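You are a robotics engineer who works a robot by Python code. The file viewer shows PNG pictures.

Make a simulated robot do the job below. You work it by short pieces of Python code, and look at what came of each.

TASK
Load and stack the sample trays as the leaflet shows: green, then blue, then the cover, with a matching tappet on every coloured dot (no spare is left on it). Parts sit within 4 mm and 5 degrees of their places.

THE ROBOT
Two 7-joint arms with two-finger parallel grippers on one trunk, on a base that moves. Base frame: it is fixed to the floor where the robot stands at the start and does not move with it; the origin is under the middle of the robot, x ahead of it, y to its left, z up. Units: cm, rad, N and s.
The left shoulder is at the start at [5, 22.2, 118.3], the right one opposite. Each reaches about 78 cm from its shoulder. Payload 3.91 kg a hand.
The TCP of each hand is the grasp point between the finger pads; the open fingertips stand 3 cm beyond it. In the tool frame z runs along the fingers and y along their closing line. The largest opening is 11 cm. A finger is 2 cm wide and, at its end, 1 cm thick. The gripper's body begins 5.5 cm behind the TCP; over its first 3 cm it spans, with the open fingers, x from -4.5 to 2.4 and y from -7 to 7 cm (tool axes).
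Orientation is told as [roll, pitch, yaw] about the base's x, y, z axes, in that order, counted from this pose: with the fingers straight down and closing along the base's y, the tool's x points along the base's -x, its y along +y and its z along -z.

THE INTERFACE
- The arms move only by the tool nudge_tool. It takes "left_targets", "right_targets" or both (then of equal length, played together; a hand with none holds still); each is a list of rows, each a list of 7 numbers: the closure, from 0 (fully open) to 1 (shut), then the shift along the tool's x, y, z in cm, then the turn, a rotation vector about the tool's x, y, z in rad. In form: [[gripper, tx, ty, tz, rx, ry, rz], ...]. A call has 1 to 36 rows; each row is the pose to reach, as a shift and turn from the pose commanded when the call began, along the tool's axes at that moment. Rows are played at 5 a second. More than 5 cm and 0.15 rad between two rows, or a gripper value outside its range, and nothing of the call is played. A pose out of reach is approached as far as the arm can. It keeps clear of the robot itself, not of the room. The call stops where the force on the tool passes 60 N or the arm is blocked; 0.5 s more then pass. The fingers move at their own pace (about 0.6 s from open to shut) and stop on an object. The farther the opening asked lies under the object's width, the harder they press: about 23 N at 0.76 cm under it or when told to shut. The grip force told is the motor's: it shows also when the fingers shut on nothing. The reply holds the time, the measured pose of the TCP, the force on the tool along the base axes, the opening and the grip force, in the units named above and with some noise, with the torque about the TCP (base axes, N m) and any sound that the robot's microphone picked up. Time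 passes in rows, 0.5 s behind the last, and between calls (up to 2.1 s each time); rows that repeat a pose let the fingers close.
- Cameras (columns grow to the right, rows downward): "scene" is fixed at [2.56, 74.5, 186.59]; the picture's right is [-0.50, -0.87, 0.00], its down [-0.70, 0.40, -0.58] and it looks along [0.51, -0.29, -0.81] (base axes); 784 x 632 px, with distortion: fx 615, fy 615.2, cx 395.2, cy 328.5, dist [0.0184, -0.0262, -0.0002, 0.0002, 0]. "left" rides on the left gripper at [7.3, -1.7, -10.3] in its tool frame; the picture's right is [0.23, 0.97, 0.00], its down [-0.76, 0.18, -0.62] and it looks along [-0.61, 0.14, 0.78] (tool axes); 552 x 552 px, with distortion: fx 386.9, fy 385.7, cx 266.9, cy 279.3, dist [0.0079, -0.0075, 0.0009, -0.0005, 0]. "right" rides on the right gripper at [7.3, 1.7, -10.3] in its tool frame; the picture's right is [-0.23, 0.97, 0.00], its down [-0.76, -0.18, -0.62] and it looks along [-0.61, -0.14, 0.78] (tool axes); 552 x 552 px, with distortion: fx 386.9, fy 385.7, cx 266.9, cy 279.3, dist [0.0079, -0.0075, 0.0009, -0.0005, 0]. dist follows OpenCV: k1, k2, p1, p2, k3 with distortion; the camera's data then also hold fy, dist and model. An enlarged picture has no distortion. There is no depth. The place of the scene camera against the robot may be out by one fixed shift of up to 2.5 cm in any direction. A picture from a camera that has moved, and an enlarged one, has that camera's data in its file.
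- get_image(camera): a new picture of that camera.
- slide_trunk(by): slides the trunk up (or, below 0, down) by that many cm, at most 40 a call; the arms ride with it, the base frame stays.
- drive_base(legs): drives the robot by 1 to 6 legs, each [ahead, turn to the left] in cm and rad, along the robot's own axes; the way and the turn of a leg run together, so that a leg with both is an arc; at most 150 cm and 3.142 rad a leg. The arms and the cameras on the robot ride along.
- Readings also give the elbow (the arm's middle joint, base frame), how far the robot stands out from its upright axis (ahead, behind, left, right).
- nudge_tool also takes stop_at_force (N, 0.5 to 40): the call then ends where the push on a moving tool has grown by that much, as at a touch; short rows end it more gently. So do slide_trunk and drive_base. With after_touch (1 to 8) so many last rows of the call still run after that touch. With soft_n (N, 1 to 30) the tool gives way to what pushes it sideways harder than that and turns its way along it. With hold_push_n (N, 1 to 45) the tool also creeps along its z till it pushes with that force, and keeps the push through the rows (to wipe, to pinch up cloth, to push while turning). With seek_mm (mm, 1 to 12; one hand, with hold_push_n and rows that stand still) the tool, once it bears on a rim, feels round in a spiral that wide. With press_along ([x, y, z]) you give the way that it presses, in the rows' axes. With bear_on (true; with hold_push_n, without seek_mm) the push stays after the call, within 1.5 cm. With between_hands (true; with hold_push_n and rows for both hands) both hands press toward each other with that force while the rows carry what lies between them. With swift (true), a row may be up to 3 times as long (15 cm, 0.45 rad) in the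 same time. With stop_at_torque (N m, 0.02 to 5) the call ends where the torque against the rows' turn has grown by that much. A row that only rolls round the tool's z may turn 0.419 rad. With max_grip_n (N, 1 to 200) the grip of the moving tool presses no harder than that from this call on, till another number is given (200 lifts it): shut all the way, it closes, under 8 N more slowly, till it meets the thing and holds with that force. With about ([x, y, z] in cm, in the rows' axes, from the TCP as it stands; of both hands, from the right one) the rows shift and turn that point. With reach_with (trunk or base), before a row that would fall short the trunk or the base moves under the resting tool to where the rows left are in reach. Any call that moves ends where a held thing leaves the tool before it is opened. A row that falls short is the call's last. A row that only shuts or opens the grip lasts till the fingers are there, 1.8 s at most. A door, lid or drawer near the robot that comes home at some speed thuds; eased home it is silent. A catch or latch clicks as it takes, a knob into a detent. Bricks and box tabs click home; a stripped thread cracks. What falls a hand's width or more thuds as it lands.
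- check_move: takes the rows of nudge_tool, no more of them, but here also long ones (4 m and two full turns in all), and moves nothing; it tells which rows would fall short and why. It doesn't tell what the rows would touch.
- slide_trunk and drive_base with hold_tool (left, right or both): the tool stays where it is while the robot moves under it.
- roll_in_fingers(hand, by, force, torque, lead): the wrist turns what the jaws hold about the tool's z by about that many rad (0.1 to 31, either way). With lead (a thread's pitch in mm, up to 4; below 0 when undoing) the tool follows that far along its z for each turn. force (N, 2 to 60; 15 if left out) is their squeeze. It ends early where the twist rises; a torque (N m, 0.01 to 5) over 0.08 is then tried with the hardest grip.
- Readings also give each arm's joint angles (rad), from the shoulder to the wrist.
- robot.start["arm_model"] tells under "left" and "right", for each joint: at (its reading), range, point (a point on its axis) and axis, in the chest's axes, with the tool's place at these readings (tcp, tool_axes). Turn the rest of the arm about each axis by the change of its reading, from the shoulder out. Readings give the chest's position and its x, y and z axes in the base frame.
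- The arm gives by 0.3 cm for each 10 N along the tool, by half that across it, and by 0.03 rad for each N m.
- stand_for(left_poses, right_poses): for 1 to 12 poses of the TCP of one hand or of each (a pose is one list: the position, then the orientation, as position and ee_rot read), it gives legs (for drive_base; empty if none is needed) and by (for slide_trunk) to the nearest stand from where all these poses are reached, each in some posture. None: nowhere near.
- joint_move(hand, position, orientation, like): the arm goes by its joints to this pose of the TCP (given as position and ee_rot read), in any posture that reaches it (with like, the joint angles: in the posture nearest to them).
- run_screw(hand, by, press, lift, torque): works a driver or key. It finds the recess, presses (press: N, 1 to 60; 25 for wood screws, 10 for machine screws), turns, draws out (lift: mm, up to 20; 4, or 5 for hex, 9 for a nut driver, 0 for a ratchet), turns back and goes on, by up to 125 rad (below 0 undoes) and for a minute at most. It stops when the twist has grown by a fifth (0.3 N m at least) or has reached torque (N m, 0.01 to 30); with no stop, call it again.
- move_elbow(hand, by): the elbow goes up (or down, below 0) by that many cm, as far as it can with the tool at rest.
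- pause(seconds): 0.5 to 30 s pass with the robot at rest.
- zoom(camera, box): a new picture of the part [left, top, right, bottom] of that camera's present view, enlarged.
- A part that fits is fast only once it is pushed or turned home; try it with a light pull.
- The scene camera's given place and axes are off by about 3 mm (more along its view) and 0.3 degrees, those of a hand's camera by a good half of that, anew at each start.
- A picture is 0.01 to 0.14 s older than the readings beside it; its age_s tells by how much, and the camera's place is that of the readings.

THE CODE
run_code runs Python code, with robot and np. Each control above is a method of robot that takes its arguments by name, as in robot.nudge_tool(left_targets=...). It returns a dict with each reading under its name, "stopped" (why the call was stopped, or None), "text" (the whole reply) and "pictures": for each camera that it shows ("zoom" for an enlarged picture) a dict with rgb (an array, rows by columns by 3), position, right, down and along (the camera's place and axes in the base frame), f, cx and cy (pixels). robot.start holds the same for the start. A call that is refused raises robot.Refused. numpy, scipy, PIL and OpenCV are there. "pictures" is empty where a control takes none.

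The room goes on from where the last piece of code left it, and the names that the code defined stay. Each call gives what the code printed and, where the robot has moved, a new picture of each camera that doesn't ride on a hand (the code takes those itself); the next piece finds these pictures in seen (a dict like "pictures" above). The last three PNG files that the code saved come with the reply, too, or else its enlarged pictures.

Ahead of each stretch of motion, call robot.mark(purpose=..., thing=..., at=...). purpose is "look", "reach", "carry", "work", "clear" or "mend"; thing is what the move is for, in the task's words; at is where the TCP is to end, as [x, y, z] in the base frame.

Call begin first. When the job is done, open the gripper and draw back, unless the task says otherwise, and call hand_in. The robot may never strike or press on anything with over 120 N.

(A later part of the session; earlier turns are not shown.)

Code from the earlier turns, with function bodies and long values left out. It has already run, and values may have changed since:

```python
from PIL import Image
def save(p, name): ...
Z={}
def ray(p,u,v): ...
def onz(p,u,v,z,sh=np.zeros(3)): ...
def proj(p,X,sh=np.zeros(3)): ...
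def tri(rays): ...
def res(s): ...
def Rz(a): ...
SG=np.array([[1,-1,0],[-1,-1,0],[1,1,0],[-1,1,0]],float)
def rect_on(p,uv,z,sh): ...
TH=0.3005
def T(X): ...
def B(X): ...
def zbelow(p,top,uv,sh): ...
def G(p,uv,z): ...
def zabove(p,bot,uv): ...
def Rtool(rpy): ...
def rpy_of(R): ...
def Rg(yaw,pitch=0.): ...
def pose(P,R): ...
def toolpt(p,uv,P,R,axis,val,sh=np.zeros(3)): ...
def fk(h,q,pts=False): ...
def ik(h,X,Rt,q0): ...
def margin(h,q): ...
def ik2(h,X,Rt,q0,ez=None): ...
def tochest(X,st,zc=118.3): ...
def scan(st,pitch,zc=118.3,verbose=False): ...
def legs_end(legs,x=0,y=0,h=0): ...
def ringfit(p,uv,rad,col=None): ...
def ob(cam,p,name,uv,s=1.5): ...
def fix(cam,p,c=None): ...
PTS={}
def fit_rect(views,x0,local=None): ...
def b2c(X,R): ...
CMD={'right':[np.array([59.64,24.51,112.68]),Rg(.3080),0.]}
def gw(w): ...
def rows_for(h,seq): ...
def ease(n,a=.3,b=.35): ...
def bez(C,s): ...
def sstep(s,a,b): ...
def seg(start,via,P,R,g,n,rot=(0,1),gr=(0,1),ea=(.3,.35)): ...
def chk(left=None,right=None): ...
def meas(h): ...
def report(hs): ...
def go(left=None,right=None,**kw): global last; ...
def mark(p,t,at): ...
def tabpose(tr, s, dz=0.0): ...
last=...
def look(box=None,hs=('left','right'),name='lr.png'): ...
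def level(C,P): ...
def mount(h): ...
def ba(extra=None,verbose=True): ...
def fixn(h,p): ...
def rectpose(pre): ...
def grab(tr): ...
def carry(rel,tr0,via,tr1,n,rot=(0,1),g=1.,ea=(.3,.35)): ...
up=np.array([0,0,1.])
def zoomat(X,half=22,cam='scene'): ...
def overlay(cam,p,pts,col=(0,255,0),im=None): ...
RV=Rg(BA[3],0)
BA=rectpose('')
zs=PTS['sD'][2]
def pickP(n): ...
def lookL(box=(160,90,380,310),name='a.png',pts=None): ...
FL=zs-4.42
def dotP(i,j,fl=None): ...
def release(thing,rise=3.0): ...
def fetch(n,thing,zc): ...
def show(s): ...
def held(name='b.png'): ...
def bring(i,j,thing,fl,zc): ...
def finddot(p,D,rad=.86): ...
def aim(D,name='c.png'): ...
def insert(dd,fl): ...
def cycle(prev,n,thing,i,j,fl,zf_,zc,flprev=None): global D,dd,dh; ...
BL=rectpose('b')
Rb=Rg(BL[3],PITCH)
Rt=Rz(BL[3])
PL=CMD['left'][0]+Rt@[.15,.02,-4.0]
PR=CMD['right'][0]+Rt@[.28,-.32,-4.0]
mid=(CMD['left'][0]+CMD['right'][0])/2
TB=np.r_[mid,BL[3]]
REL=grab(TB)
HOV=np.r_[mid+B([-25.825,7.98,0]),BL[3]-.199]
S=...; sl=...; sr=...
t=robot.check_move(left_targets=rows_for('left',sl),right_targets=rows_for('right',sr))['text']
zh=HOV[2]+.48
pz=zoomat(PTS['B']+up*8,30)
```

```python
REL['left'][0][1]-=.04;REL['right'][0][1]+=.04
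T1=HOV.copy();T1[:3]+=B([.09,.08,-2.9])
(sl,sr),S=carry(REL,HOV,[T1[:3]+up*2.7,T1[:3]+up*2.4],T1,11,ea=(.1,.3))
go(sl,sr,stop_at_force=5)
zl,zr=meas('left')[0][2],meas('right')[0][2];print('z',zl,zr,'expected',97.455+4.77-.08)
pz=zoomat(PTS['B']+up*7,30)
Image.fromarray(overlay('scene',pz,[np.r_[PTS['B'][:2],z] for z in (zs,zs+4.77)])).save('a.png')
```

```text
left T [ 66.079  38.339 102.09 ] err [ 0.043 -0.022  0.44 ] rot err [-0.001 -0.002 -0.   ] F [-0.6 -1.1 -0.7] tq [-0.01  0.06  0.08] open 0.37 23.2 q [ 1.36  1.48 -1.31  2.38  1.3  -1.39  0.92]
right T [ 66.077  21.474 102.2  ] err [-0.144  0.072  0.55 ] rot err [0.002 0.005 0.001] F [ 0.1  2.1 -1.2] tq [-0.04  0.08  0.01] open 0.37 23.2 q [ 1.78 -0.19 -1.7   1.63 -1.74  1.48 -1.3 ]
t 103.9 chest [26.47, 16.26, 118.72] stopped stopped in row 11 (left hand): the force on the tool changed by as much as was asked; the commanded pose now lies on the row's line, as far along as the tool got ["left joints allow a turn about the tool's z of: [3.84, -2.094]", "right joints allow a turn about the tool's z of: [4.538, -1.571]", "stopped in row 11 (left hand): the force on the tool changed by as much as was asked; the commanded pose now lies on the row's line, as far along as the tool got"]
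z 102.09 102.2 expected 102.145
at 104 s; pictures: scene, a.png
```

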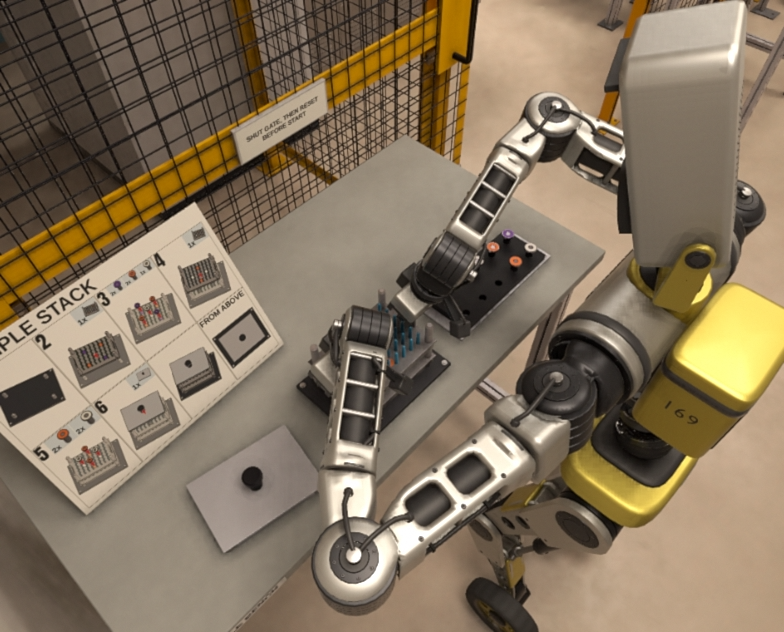

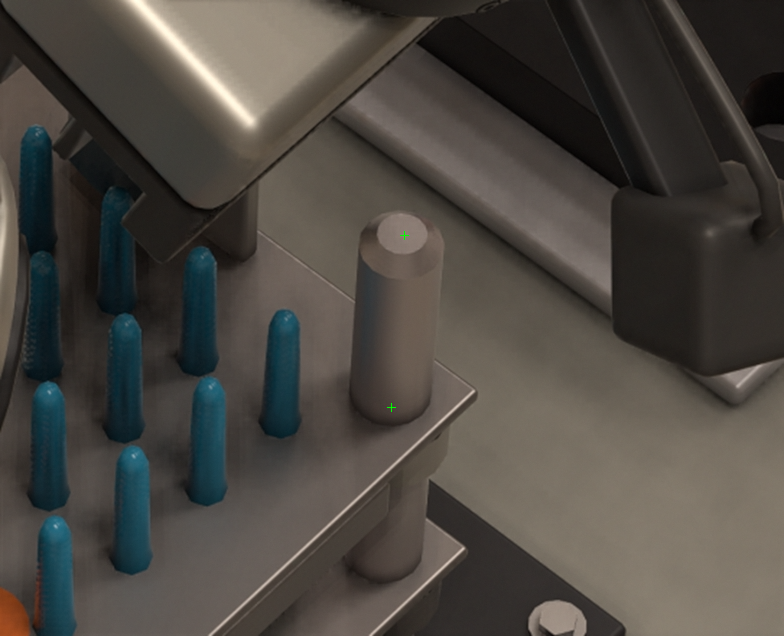

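```python
CMD['left'][0]=np.r_[sl[-1][0][:2],102.12];CMD['right'][0]=np.r_[sr[-1][0][:2],102.15]
PL,RL,_=CMD['left'];PR,RR,_=CMD['right']
relL=[(PL,RL,gw(1.))]*2;relR=[(PR,RR,gw(1.))]*2
mark('clear','blue tray',PL+up*4.5)
a=seg(relL[-1],[],PL+up*4.5,RL,gw(1.),4,ea=(.5,.3));b=seg(relR[-1],[],PR+up*4.5,RR,gw(1.),4,ea=(.5,.3))
go(relL+a,relR+b)
FL2=FL+4.77
Pp=pickP('O4');P0=CMD['left'][0]
a2=seg(CMD['left'],[P0+up*3+B([0,-2,0]),B([68,14,111]),np.r_[Pp[:2],108],np.r_[Pp[:2],103],Pp+up*3],Pp,RV,gw(3.6),24,rot=(.05,.65),gr=(.15,.6),ea=(.3,.4))
parkR=B([66,-37,112])
b2=seg(CMD['right'],[CMD['right'][0]+up*3+B([0,-3,0]),B([69,-5,113])],parkR,Rg(TH,.15),0.,19,gr=(.15,.8),ea=(.15,.3));b2+=[b2[-1]]*5
a2+=[(Pp,RV,gw(3.6)),(Pp,RV,1.),(Pp,RV,1.)];b2+=[b2[-1]]*3
print([round(float(np.linalg.norm(x[0]-y[0])),1) for x,y in zip(a2,b2)]);show(a2);chk(a2,b2)
for n in ('O2','W2','W3'):
    print(n,robot.check_move(left_targets=rows_for('left',a2[:20]+[(pickP(n)+up*6,RV,.6),(pickP(n),RV,.6)]),right_targets=rows_for('right',b2[:22]))['text'])
```

```text
left T [ 65.807  38.339 106.63 ] err [-0.229 -0.021  0.01 ] rot err [-0.     0.004  0.   ] F [0.4 0.3 0. ] tq [-0.02 -0.02 -0.02] open 0.95 0.1 q [ 1.45  1.46 -1.21  2.36  1.44 -1.51  0.89]
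right T [ 66.058  21.312 106.69 ] err [-0.162 -0.089  0.04 ] rot err [0.002 0.005 0.001] F [ 0.4 -0.2  0.5] tq [0.01 0.01 0.  ] open 0.9 0.0 q [ 1.86 -0.17 -1.62  1.62 -1.66  1.54 -1.35]
t 105.8 chest [26.48, 16.25, 118.74] stopped None ["left joints allow a turn about the tool's z of: [3.84, -2.094]", "right joints allow a turn about the tool's z of: [4.363, -1.571]"]
[18.1, 20.0, 21.8, 23.2, 24.2, 25.1, 26.0, 26.8, 27.7, 28.6, 29.5, 30.4, 31.3, 32.2, 33.2, 33.9, 34.3, 34.3, 34.0, 33.4, 33.6, 34.0, 34.4, 34.6, 34.6, 34.6, 34.6]
[[66.1, 37.8, 107.1], [66.1, 36.7, 107.6], [66.2, 35.1, 108.0], [66.4, 33.0, 108.4], [66.5, 30.6, 108.7], [66.7, 28.0, 108.9], [66.9, 25.4, 109.0], [67.1, 22.7, 109.0], [67.2, 20.1, 109.0], [67.4, 17.4, 108.9], [67.5, 14.8, 108.7], [67.7, 12.2, 108.4], [67.8, 9.5, 108.0], [68.0, 6.9, 107.6], [68.1, 4.4, 107.0], [68.2, 1.8, 106.2], [68.4, -0.6, 105.3], [68.5, -2.7, 104.1], [68.5, -4.5, 102.7], [68.6, -5.5, 101.0], [68.6, -6.0, 99.4], [68.6, -6.1, 98.0], [68.6, -6.1, 97.1], [68.6, -6.1, 96.6], [68.6, -6.1, 96.6], [68.6, -6.1, 96.6], [68.6, -6.1, 96.6]]
left_targets 27 max step 2.65 0.033
right_targets 27 max step 3.49 0.014
every row is in reach
O2 every row is in reach
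W2 every row is in reach
W3 every row is in reach
at 106 s; pictures: scene
```

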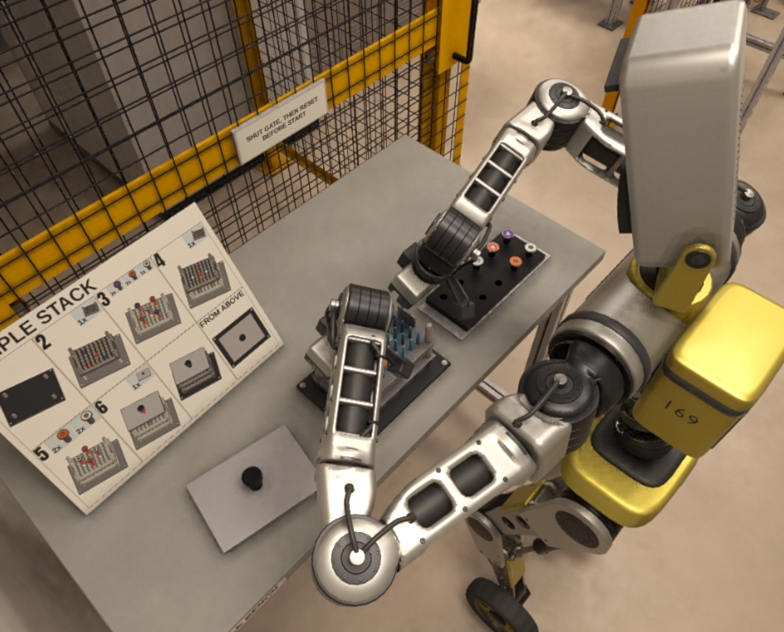

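```python
mark('reach','orange tappet',Pp)
go(a2,b2);dh=held();dh=B([T(dh)[0],0,0])
Z['bs']=robot.zoom(camera='scene',box=[290,270,460,440])['pictures']['zoom']
Image.fromarray(overlay('scene',Z['bs'],[np.r_[PTS[k][:2],zs+4.77] for k in 'ABCD'])).save('a.png')
OFFP=B([0,.06,0]);BIAS=B([-.06,-.02,0])
if 2.2<last['left_opening']<2.55 and np.linalg.norm(dh)<.45:
    s,D=bring(1,0,'orange tappet',FL2,110.8);show(s);go(s);dd=aim(D)
```

```text
left T [68.7   -6.109 96.45 ] err [ 0.115 -0.004 -0.13 ] rot err [ 0.001 -0.001  0.   ] F [0.8 0.6 0.4] tq [-0.03  0.02  0.04] open 2.4 22.9 q [ 1.49 -0.2  -1.58  1.28  1.49 -1.56  1.48]
right T [ 65.911 -36.935 112.05 ] err [-0.089  0.065  0.05 ] rot err [ 0.004 -0.003  0.001] F [-0.1 -0.7 -0.3] tq [ 0.   -0.03  0.04] open 10.97 0.1 q [ 1.8   1.56 -1.38  1.88 -1.48  1.82 -2.81]
t 111.6 chest [26.59, 16.22, 118.48] stopped None ["left joints allow a turn about the tool's z of: [4.363, -1.571]", "right joints allow a turn about the tool's z of: [5.76, -0.175]"]
head in picture [279.9 346.4] [129. 137.] offset in hand [-0.067  0.03   0.   ]
[[68.6, -6.1, 97.1], [68.6, -6.1, 98.1], [68.6, -6.1, 99.5], [68.6, -6.0, 101.2], [68.6, -5.8, 103.2], [68.6, -5.1, 105.3], [68.7, -3.7, 107.2], [68.8, -1.7, 108.6], [68.9, 0.5, 109.5], [69.0, 2.9, 110.1], [69.2, 5.3, 110.6], [69.3, 7.7, 110.9], [69.4, 10.1, 111.0], [69.5, 12.5, 111.2], [69.6, 15.0, 111.2], [69.8, 17.4, 111.2], [69.9, 19.8, 111.1], [70.0, 22.2, 111.0], [70.1, 24.4, 110.7], [70.2, 26.4, 110.5], [70.3, 28.0, 110.1], [70.4, 29.3, 109.5], [70.4, 29.8, 108.7], [70.4, 29.8, 108.1]]
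left T [ 70.209  29.773 108.24 ] err [-0.185 -0.051  0.112] rot err [ 0.001 -0.001  0.   ] F [-0.3 -0.1 -0.6] tq [ 0.   -0.03 -0.03] open 2.4 23.0 q [ 1.69  0.93 -1.42  1.95  1.73 -1.77  1.03]
t 116.9 chest [26.47, 16.21, 118.45] stopped None ["left joints allow a turn about the tool's z of: [4.014, -1.92]"]
head [278.  399.5] [108. 119.] dot-head [ 0.095  0.04  -7.56 ] dot-model [0.025 0.087 0.   ] 72
at 117 s; pictures: scene, b.png, a.png, c.png
```

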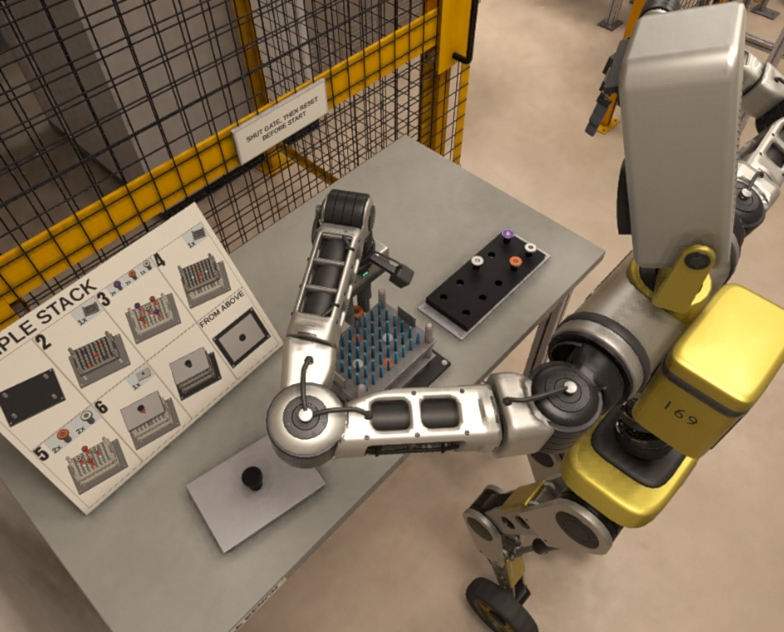

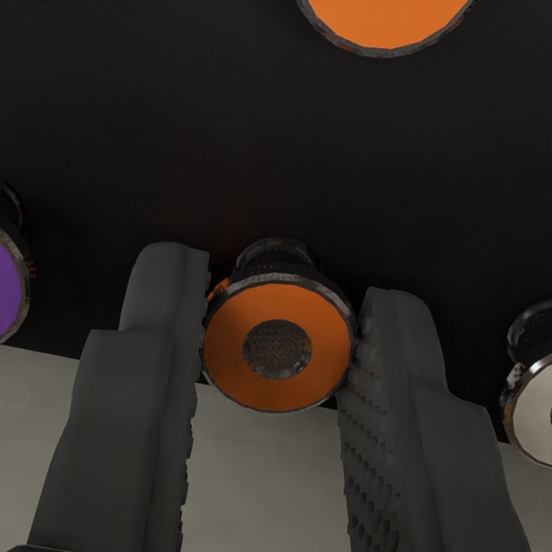

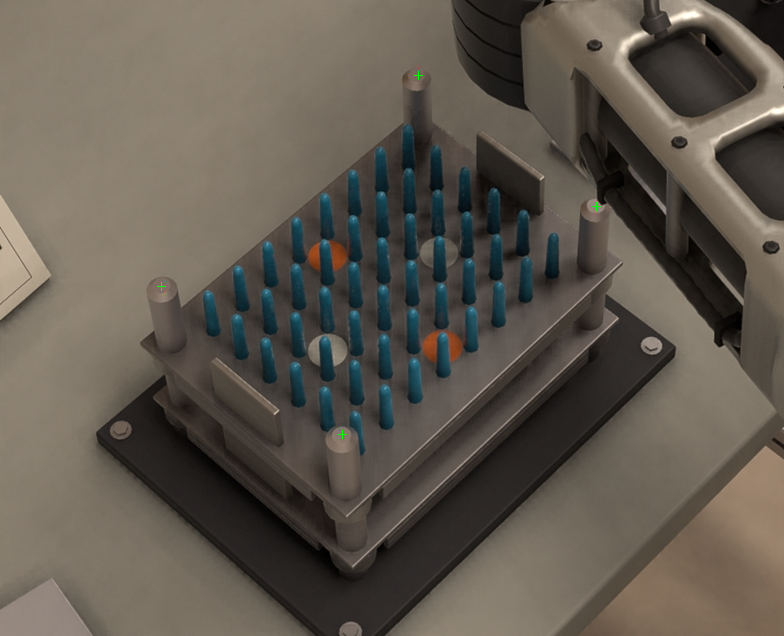

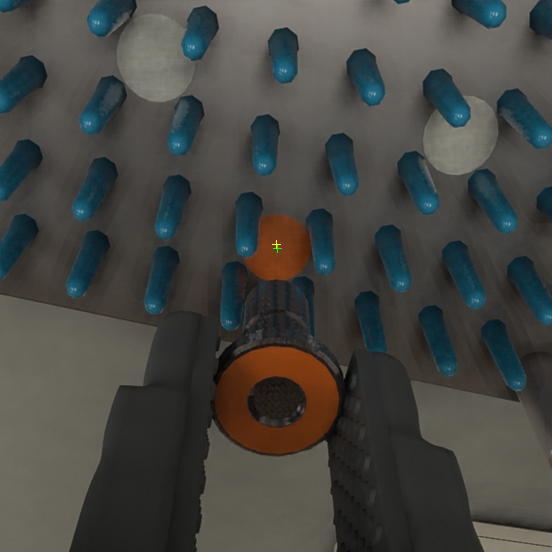

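```python
cycle('orange tappet','W3','white tappet',0,1,FL2,107,110.8)
```

```text
left T [ 70.454  29.822 104.29 ] err [ 0.026 -0.021  0.212] rot err [ 0.    -0.001  0.   ] F [0.1 0.1 0.6] tq [-0.    0.02  0.04] open 2.4 22.5 q [ 1.62  0.95 -1.48  1.97  1.65 -1.68  1.02]
t 119.3 chest [26.59, 16.2, 118.77] stopped stopped in row 9 (left hand): the force on the tool changed by as much as was asked; the commanded pose now lies on the row's line, as far along as the tool got ["left joints allow a turn about the tool's z of: [4.014, -1.92]", "stopped in row 9 (left hand): the force on the tool changed by as much as was asked; the commanded pose now lies on the row's line, as far along as the tool got"]
TCP above floor 6.06
left T [ 70.254  29.748 107.19 ] err [-0.174 -0.095 -0.1  ] rot err [ 0.    -0.001  0.   ] F [-0.3 -0.1  0. ] tq [ 0.03 -0.03  0.03] open 3.28 0.0 q [ 1.67  0.94 -1.44  1.95  1.7  -1.74  1.03]
t 121.0 chest [26.6, 16.2, 118.77] stopped None ["left joints allow a turn about the tool's z of: [4.014, -1.92]"]
left T [68.464 -1.23  96.57 ] err [-0.11 -0.13 -0.01] rot err [0.001 0.003 0.003] F [ 1.5 -0.5  1.3] tq [ 0.02 -0.03 -0.03] open 2.39 23.2 q [ 1.54 -0.03 -1.64  1.48  1.55 -1.5   1.51]
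t 125.9 chest [26.58, 16.36, 118.6] stopped None ["left joints allow a turn about the tool's z of: [4.363, -1.571]"]
head in picture [277.7 351.8] [124. 136.] offset in hand [0.033 0.02  0.   ]
left T [ 66.685  33.367 108.01 ] err [-0.021 -0.019 -0.118] rot err [0.001 0.003 0.001] F [-0.2 -0.  -1.1] tq [-0.    0.02 -0.02] open 2.39 23.4 q [ 1.64  1.1  -1.35  2.08  1.74 -1.8   1.  ]
t 131.0 chest [26.34, 16.28, 118.71] stopped None ["left joints allow a turn about the tool's z of: [4.014, -1.92]"]
head [276.3 403.4] [104. 118.] dot-head [ 0.067 -0.119 -7.56 ] dot-model [ 0.145 -0.05   0.   ] 341
at 131 s; pictures: scene, a.png, b.png, c.png
```

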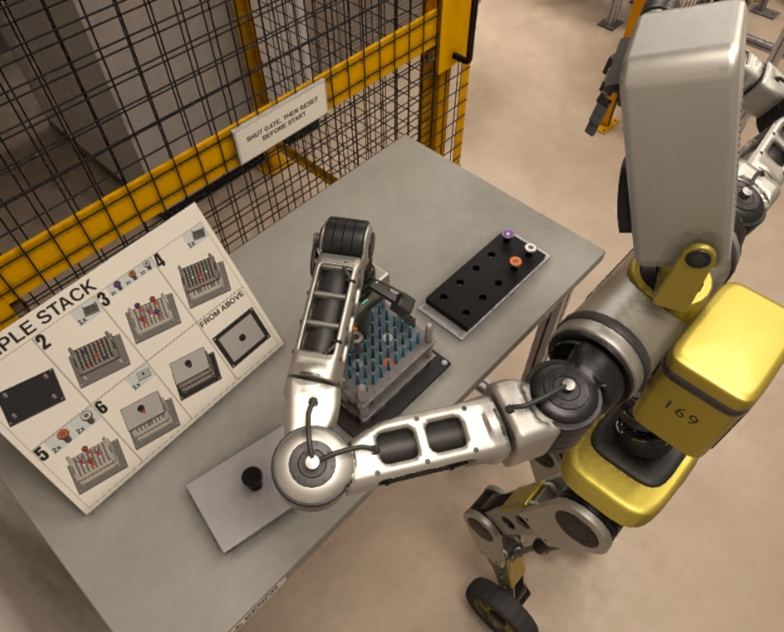

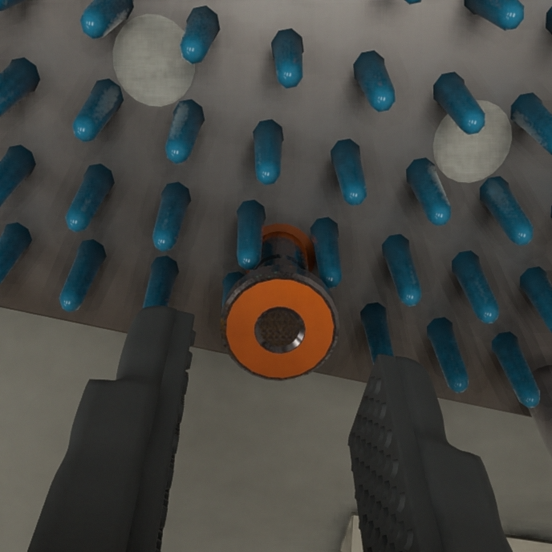

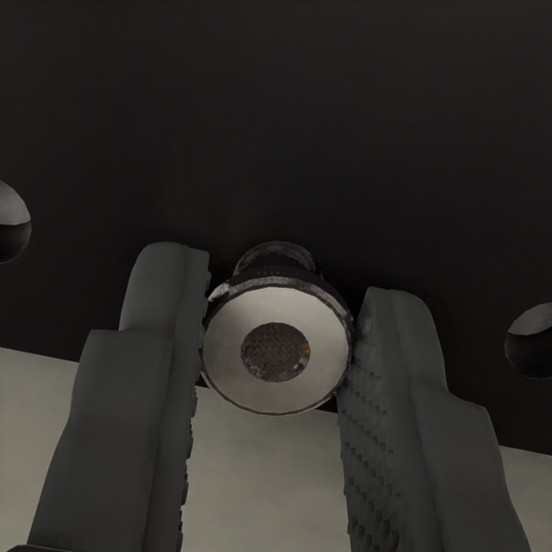

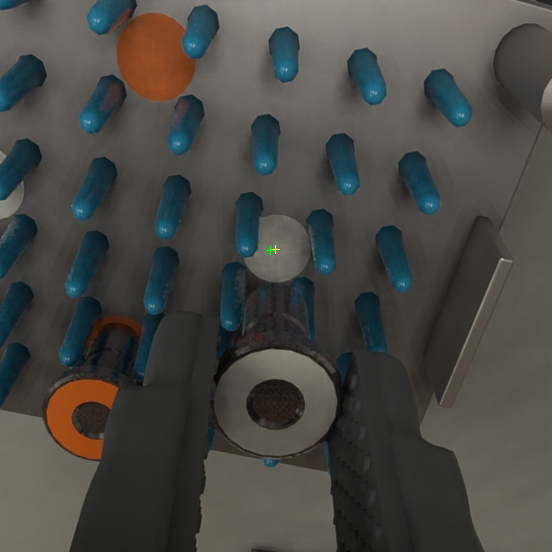

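```python
def aim_manual(uv,head):
    p=fix('left',robot.zoom(camera='left',box=[140,40,400,300])['pictures']['zoom'])
    d=onz(p,*uv,FL2)-onz(p,*head,CMD['left'][0][2]-2.34);d[2]=0;print(T(d));return d
dd=aim_manual((277,248),(276.3,403.4))
cycle('white tappet','O2','orange tappet',-1,0,FL2,107,110.8)
```

```text
[-0.029  0.054  0.   ]
left T [ 66.441  33.358 104.39 ] err [-0.175 -0.061  0.312] rot err [0.001 0.003 0.003] F [-0.2 -0.3  0.5] tq [ 0.   -0.02 -0.02] open 2.39 22.8 q [ 1.56  1.13 -1.39  2.12  1.66 -1.72  1.  ]
t 133.4 chest [26.33, 16.27, 118.71] stopped stopped in row 9 (left hand): the force on the tool changed by as much as was asked; the commanded pose now lies on the row's line, as far along as the tool got ["left joints allow a turn about the tool's z of: [4.014, -1.92]", "stopped in row 9 (left hand): the force on the tool changed by as much as was asked; the commanded pose now lies on the row's line, as far along as the tool got"]
TCP above floor 6.16
left T [ 66.535  33.288 107.48 ] err [-0.082 -0.131  0.09 ] rot err [0.001 0.003 0.003] F [-0.1 -0.5 -0.2] tq [-0.   -0.01 -0.04] open 3.26 0.0 q [ 1.61  1.11 -1.34  2.09  1.72 -1.79  1.  ]
t 135.0 chest [26.34, 16.27, 118.71] stopped None ["left joints allow a turn about the tool's z of: [4.014, -1.92]"]
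left T [62.995 -6.142 96.64 ] err [ 0.011 -0.029  0.06 ] rot err [ 0.004 -0.002 -0.001] F [ 0.3 -0.2 -0.4] tq [-0.03 -0.03  0.01] open 2.36 23.5 q [ 1.54 -0.19 -1.64  1.49  1.55 -1.51  1.68]
t 140.5 chest [26.58, 16.23, 118.37] stopped None ["left joints allow a turn about the tool's z of: [4.538, -1.396]"]
head in picture [278.8 352.2] [127. 133.] offset in hand [0.037 0.037 0.   ]
left T [ 63.077  29.868 108.13 ] err [-0.061  0.07   0.002] rot err [ 0.006 -0.002 -0.001] F [-0.2 -0.4 -1.2] tq [ 0.04 -0.   -0.01] open 2.36 23.0 q [ 1.67  1.06 -1.33  2.22  1.81 -1.8   1.2 ]
t 145.6 chest [26.46, 16.31, 117.96] stopped None ["left joints allow a turn about the tool's z of: [4.189, -1.745]"]
head [275.8 404.1] [107. 118.] dot-head [ 0.012 -0.081 -7.56 ] dot-model [ 0.025 -0.087  0.   ] 66
at 146 s; pictures: scene, a.png, b.png, c.png
```

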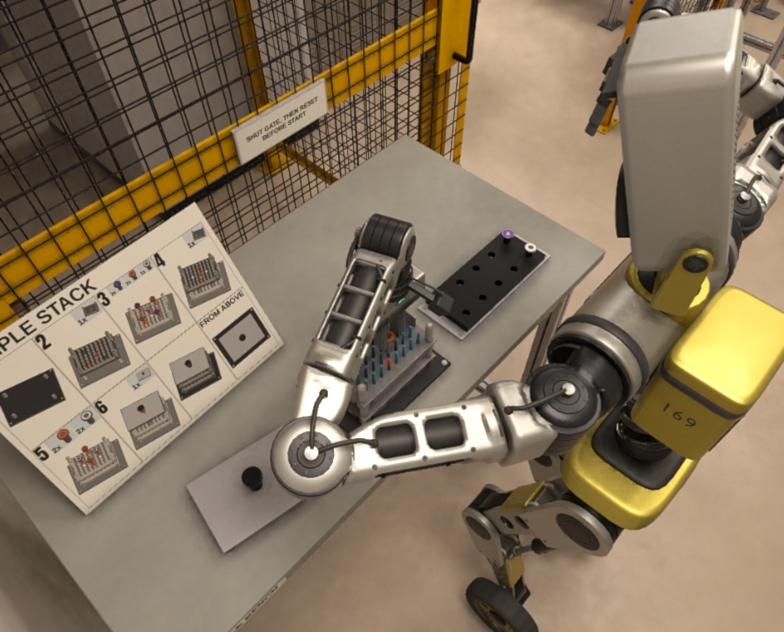

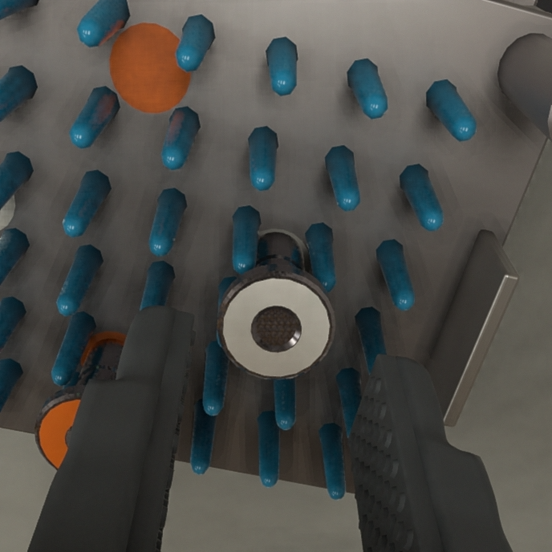

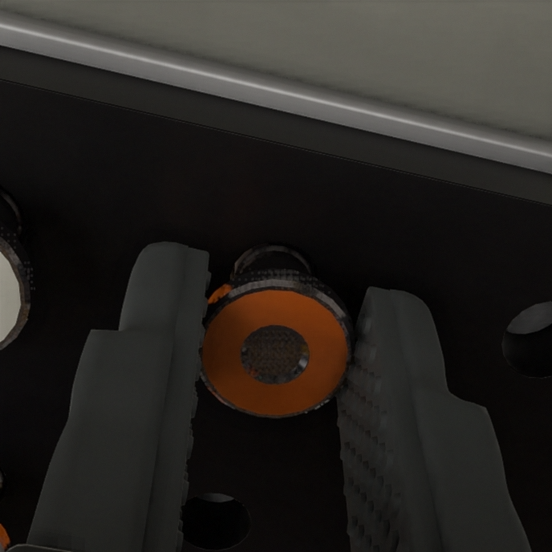

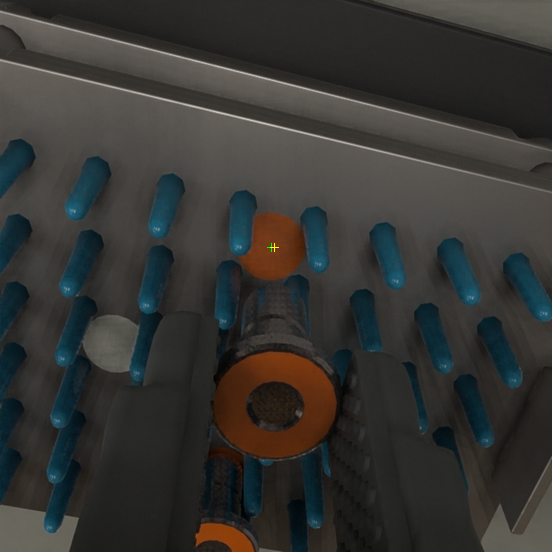

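```python
BIAS=B([-.04,0,0])
cycle('orange tappet','W2','white tappet',0,-1,FL2,107,110.8)
```

```text
left T [ 62.978  29.647 104.33 ] err [-0.133 -0.07   0.252] rot err [ 0.004 -0.002 -0.001] F [-0.1  0.6  0.5] tq [ 0.    0.   -0.05] open 2.36 22.8 q [ 1.6   1.08 -1.4   2.26  1.7  -1.72  1.19]
t 148.0 chest [26.43, 16.25, 118.29] stopped stopped in row 9 (left hand): the force on the tool changed by as much as was asked; the commanded pose now lies on the row's line, as far along as the tool got ["left joints allow a turn about the tool's z of: [4.189, -1.745]", "stopped in row 9 (left hand): the force on the tool changed by as much as was asked; the commanded pose now lies on the row's line, as far along as the tool got"]
TCP above floor 6.1
left T [ 62.985  29.603 107.47 ] err [-0.125 -0.114  0.14 ] rot err [ 0.004 -0.002 -0.001] F [ 0.4 -0.3  0.1] tq [0.   0.   0.02] open 3.27 0.1 q [ 1.66  1.06 -1.35  2.24  1.79 -1.78  1.2 ]
t 149.7 chest [26.45, 16.25, 118.3] stopped None ["left joints allow a turn about the tool's z of: [4.189, -1.745]"]
left T [ 62.952 -11.112  96.66 ] err [-0.017 -0.065  0.08 ] rot err [-0.001 -0.003 -0.001] F [-0.7  0.3  0.4] tq [-0.01  0.01 -0.02] open 2.37 23.4 q [ 1.57 -0.36 -1.67  1.26  1.6  -1.48  1.62]
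t 155.3 chest [26.44, 16.25, 118.32] stopped None ["left joints allow a turn about the tool's z of: [4.538, -1.396]"]
head in picture [276.3 351. ] [121. 138.] offset in hand [ 0.024 -0.005  0.   ]
left T [ 66.772  26.451 108.24 ] err [0.032 0.216 0.112] rot err [-0.001 -0.003 -0.001] F [ 0.1 -0.1 -0.8] tq [-0.    0.02 -0.01] open 2.37 22.8 q [ 1.7   0.89 -1.4   2.08  1.77 -1.77  1.21]
t 160.6 chest [26.46, 16.25, 118.3] stopped None ["left joints allow a turn about the tool's z of: [4.189, -1.745]"]
head [276.1 402.7] [103. 118.] dot-head [-0.053 -0.36  -7.56 ] dot-model [ 0.2   -0.163  0.   ] 397
at 161 s; pictures: scene, a.png, b.png, c.png
```

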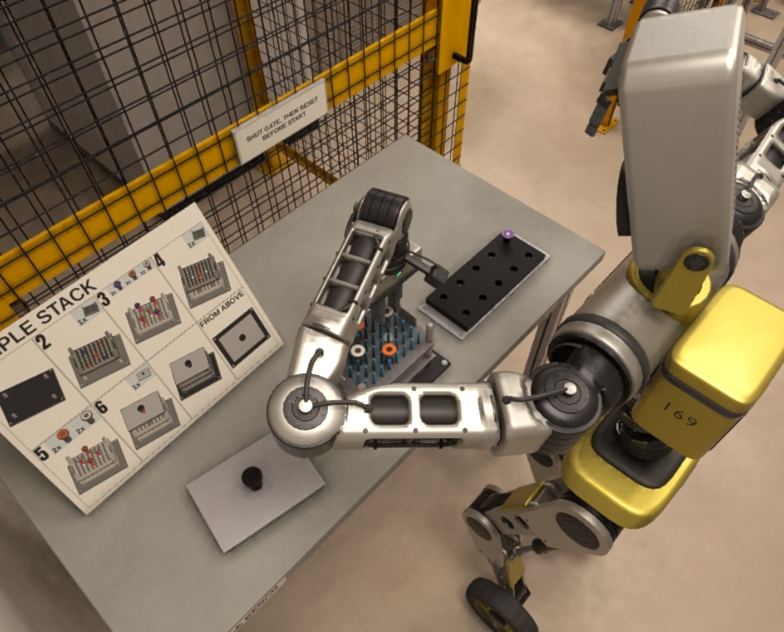

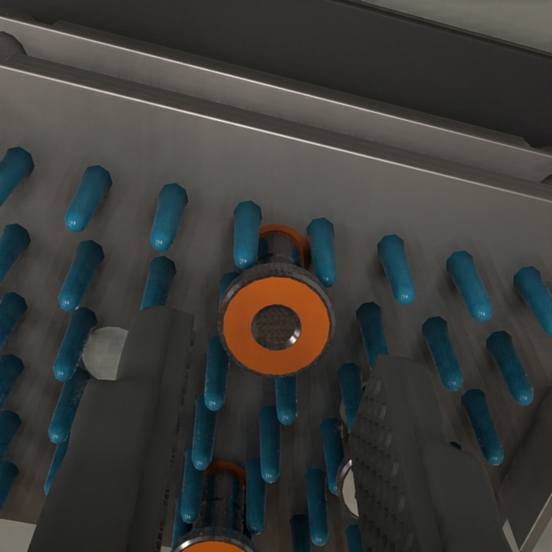

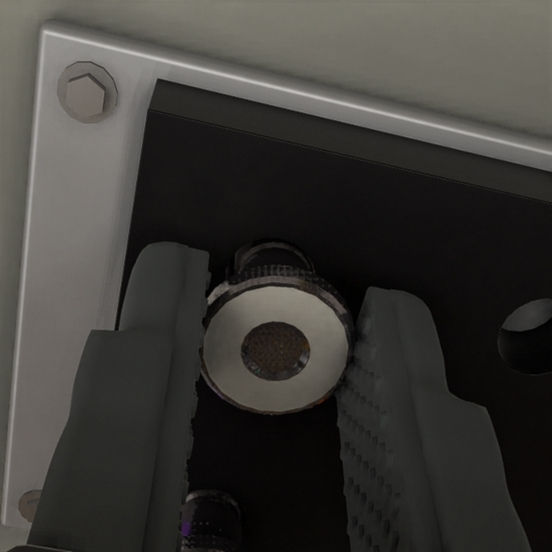

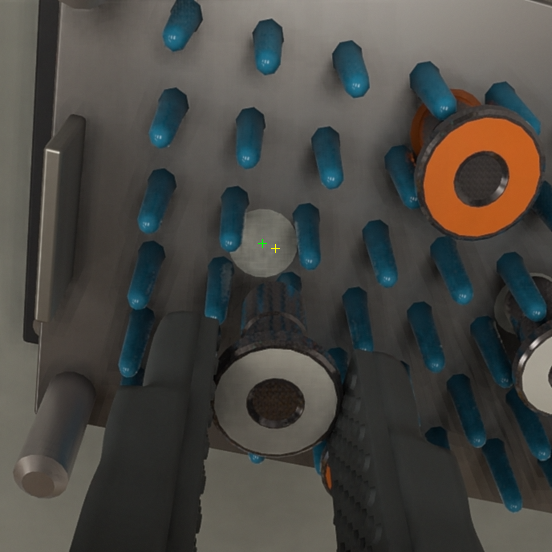

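```python
dd=aim_manual((264,243),(276.1,402.7))
if insert(dd,FL2): release('white tappet')
CV=np.array([PTS['cv%d'%i] for i in range(4)]);cc=CV.mean(0);Lc=SG*[6.4,8.95,0];Q=CV-cc
cyaw=np.arctan2((Lc[:,0]*Q[:,1]-Lc[:,1]*Q[:,0]).sum(),(Lc[:,:2]*Q[:,:2]).sum());print('cover',T(cc),cyaw,(Q@Rz(cyaw)).round(2))
ps=fix('scene',Z['cover']);pl=fixn('left',Z['L1b'])
K,e=tri([ray(ps,376,264),ray(pl,298,320)]);print('knob top',T(K),e)
print('dia',np.linalg.norm(onz(ps,332,272,K[2]-.3)-onz(ps,426,268,K[2]-.3)),'neck',np.linalg.norm(onz(ps,367,305,cc[2])-onz(ps,425,303,cc[2])))
pk=zoomat(cc+up*1.5,24);Image.fromarray(overlay('scene',pk,[cc+up*z for z in (0,1,2,3,4)])).save('b.png')
```

```text
[-0.069 -0.317  0.   ]
left T [ 66.702  25.991 104.43 ] err [0.071 0.072 0.352] rot err [-0.001 -0.003 -0.001] F [-0.9  0.2 -0.2] tq [ 0.01  0.01 -0.06] open 2.37 23.5 q [ 1.61  0.89 -1.44  2.11  1.68 -1.7   1.23]
t 163.0 chest [26.42, 16.25, 118.32] stopped stopped in row 9 (left hand): the force on the tool changed by as much as was asked; the commanded pose now lies on the row's line, as far along as the tool got ["left joints allow a turn about the tool's z of: [4.189, -1.745]", "stopped in row 9 (left hand): the force on the tool changed by as much as was asked; the commanded pose now lies on the row's line, as far along as the tool got"]
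TCP above floor 6.2
left T [ 66.521  25.88  107.38 ] err [-0.11  -0.039 -0.05 ] rot err [-0.001 -0.003 -0.001] F [-0.1  0.3 -0.6] tq [-0.03 -0.01 -0.03] open 3.27 0.1 q [ 1.67  0.88 -1.39  2.09  1.75 -1.76  1.23]
t 164.6 chest [26.43, 16.25, 118.32] stopped None ["left joints allow a turn about the tool's z of: [4.189, -1.745]"]
cover [65.996 57.366 91.028] 0.12396473543338168 [[ 6.44 -8.96  0.  ]
 [-6.43 -8.95  0.  ]
 [ 6.42  8.94  0.  ]
 [-6.43  8.97 -0.  ]]
knob top [65.948 57.334 94.811] [0.045, 0.045]
dia 3.276332963089529 neck 2.0856095260487266
at 165 s; pictures: scene, a.png, b.png
```

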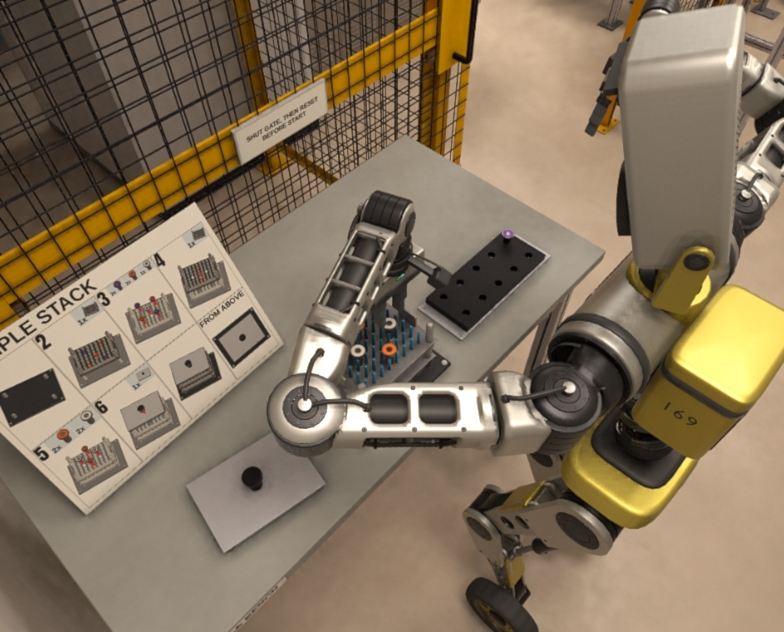

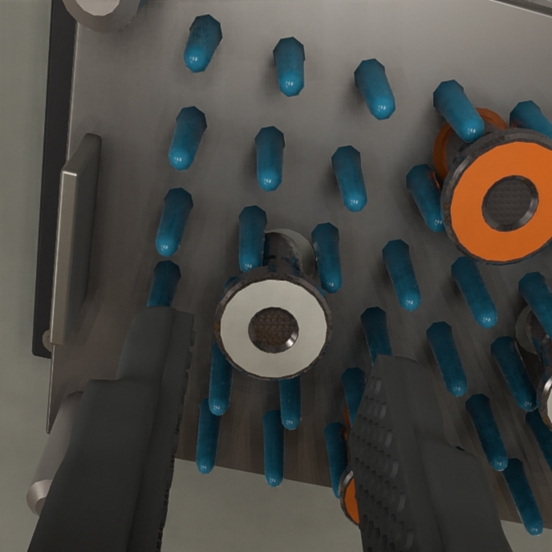

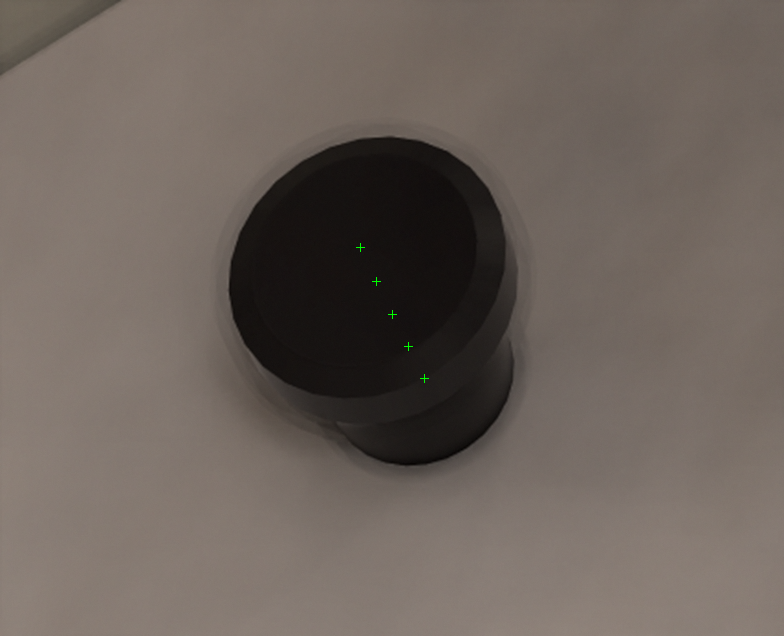

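```python
Pk=np.r_[cc[:2],95.45]+B([-.03,.08,0]);Rk=Rg(cyaw,0);P0=CMD['left'][0]
s=seg(CMD['left'],[P0+up*2+B([0,3,0]),B([66.3,45,110]),np.r_[Pk[:2],109],np.r_[Pk[:2],104],Pk+up*4],Pk,Rk,gw(5.),20,rot=(.1,.7),gr=(.1,.6),ea=(.25,.45))
s+=[(Pk,Rk,gw(5.)),(Pk,Rk,1.),(Pk,Rk,1.)]
show(s);chk(s)
zc=Pk[2]+(zs+4.77+.35-cc[2]);print('seat TCP z',zc)
hovc=np.r_[BA[:2],zc+2.4]+B([-.03,.08,0]);Rc=Rg(BA[3],0)
def coverpath(start,hovc): 
    P0=start[0];return seg(start,[P0+up*10,P0+up*17,P0+up*18,hovc+up*3.5,hovc+up*2.5],hovc,Rc,1.,26,rot=(.3,.85),ea=(.35,.35))
s2=coverpath(s[-1],hovc);show(s2)
print(robot.check_move(left_targets=rows_for('left',s[1:20:2]+s2[1::2]))['text'])
```

```text
[[66.6, 26.7, 107.8], [66.6, 28.2, 108.2], [66.6, 30.2, 108.5], [66.5, 32.6, 108.8], [66.5, 35.1, 108.9], [66.4, 37.6, 109.0], [66.4, 40.1, 108.9], [66.3, 42.6, 108.8], [66.3, 45.0, 108.5], [66.2, 47.5, 108.1], [66.2, 49.9, 107.5], [66.1, 52.3, 106.6], [66.0, 54.4, 105.3], [66.0, 56.0, 103.6], [66.0, 56.9, 101.6], [66.0, 57.3, 99.7], [66.0, 57.4, 98.1], [66.0, 57.4, 96.8], [66.0, 57.4, 95.9], [66.0, 57.4, 95.4], [66.0, 57.4, 95.4], [66.0, 57.4, 95.4], [66.0, 57.4, 95.4]]
left_targets 23 max step 2.5 0.019
every row is in reach
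seat TCP z 107.41957072407101
[[66.0, 57.4, 95.9], [66.0, 57.4, 96.6], [66.0, 57.4, 97.7], [66.0, 57.4, 99.0], [66.0, 57.4, 100.6], [66.0, 57.4, 102.4], [66.0, 57.2, 104.2], [66.0, 56.8, 106.1], [66.0, 55.9, 107.9], [66.0, 54.6, 109.4], [66.1, 53.0, 110.5], [66.1, 51.1, 111.2], [66.2, 49.2, 111.7], [66.2, 47.3, 112.1], [66.3, 45.3, 112.3], [66.4, 43.3, 112.5], [66.4, 41.4, 112.6], [66.5, 39.4, 112.6], [66.5, 37.4, 112.5], [66.6, 35.5, 112.4], [66.6, 33.8, 112.2], [66.7, 32.3, 111.9], [66.7, 31.0, 111.5], [66.7, 30.1, 110.9], [66.7, 29.8, 110.3], [66.7, 29.8, 109.8]]
every row is in reach
at 165 s; pictures: scene
```

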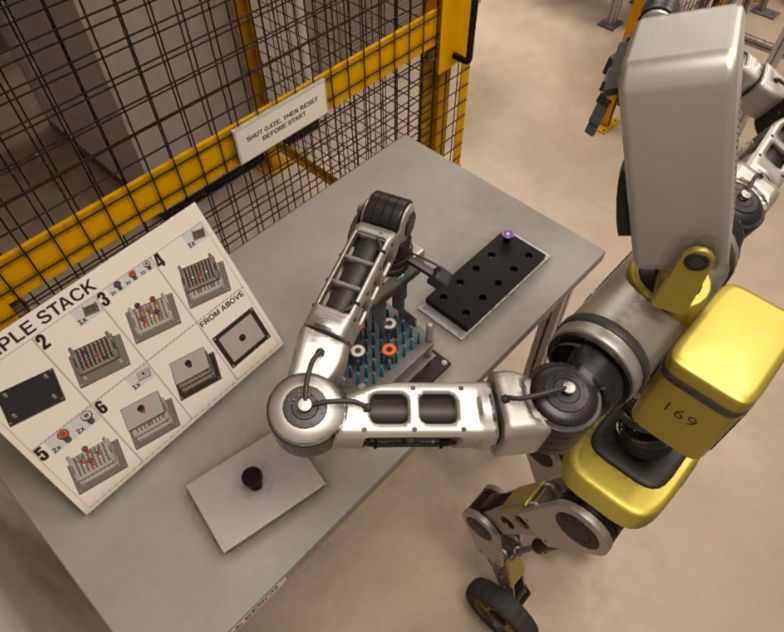

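```python
mark('reach','cover',Pk)
go(s)
V15=robot.get_image(camera='left')['pictures']['left']
Image.fromarray(overlay('left',V15,list(CV)+[np.r_[cc[:2],94.75]])).save('a.png')
Z['bs2']=robot.zoom(camera='scene',box=[305,285,445,420])['pictures']['zoom']
Image.fromarray(overlay('scene',Z['bs2'],[dotP(i,j,FL2)+up*3.85 for i,j in [(1,0),(0,-1),(-1,0),(0,1)]]+[np.r_[PTS[k][:2],zs+4.77] for k in 'ABCD'])).save('b.png')
Z['cv2']=robot.zoom(camera='scene',box=[175,415,335,560])['pictures']['zoom']
Image.fromarray(overlay('scene',Z['cv2'],CV)).save('c.png')
```

```text
left T [65.917 57.443 95.42 ] err [-0.049 -0.003 -0.03 ] rot err [-0.005  0.001  0.001] F [-1.  -0.7  0. ] tq [-0.03 -0.01  0.03] open 3.16 23.0 q [ 1.32  1.54 -1.46  1.7   1.55 -1.44 -0.03]
t 169.6 chest [26.45, 16.16, 118.76] stopped None ["left joints allow a turn about the tool's z of: [2.967, -2.967]"]
at 170 s; pictures: scene, a.png, b.png, c.png
```

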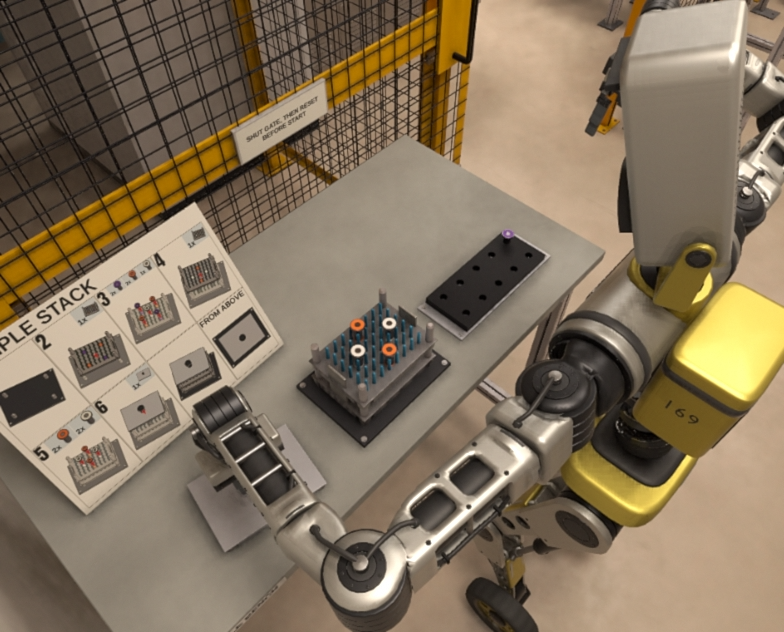

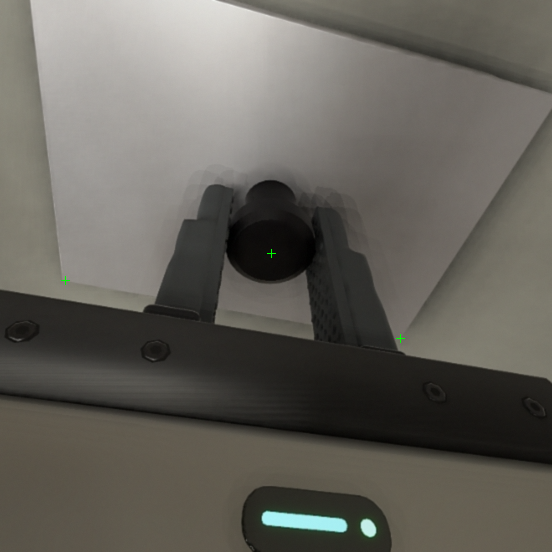

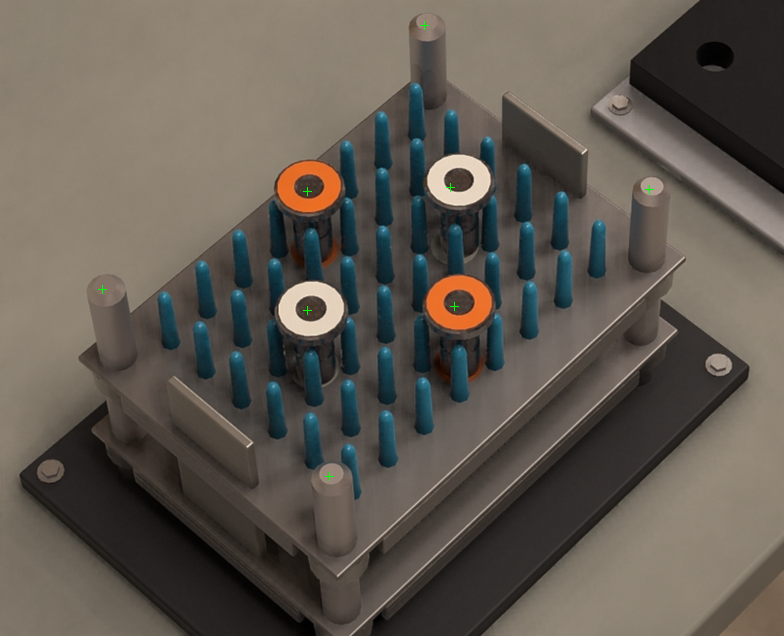

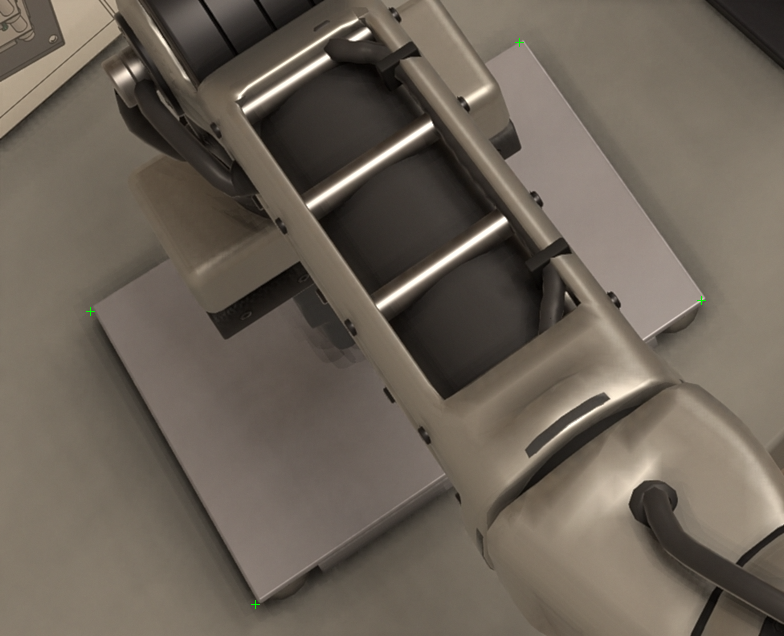

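```python
pw=zoomat(dotP(0,-1,FL2)+up*2,16);save(pw,'a.png')
ps=fix('scene',Z['bs2'])
posts=[onz(ps,*uv,zs+4.77) for uv in [(427,21),(652,185),(106,286),(331,474)]]
for k,X in zip('ABCD',posts): print(k,T(X-PTS[k])[:2])
ctr=np.mean(posts,0);print('tray offset',T(ctr-BA[:3])[:2])
for (i,j),uv in (((1,0),(308,186)),((0,-1),(459,180)),((-1,0),(459,302)),((0,1),(311,308))):
    c,ax=ringfit(Z['bs2'],uv,31)
    print((i,j),np.round(c,1),[T(onz(ps,*c,FL2+L)-dotP(i,j)-(ctr-BA[:3]))[:2] for L in (3.85,4.0)])
pw2=zoomat(dotP(0,1,FL2)+up*2,16);save(pw2,'b.png')
```

```text
A [ 0.044 -0.186]
B [ 0.04 -0.19]
C [-0.004 -0.185]
D [ 0.011 -0.112]
tray offset [ 0.023 -0.168]
(1, 0) [308.7 186.1] [array([ 0.076, -0.022]), array([-0.007,  0.05 ])]
(0, -1) [458.5 179.7] [array([-0.022, -0.245]), array([-0.099, -0.166])]
(-1, 0) [458.7 302.2] [array([-0.019, -0.045]), array([-0.089,  0.027])]
(0, 1) [310.7 308.3] [array([-0.064,  0.011]), array([-0.14 ,  0.076])]
at 170 s; pictures: a.png, b.png
```

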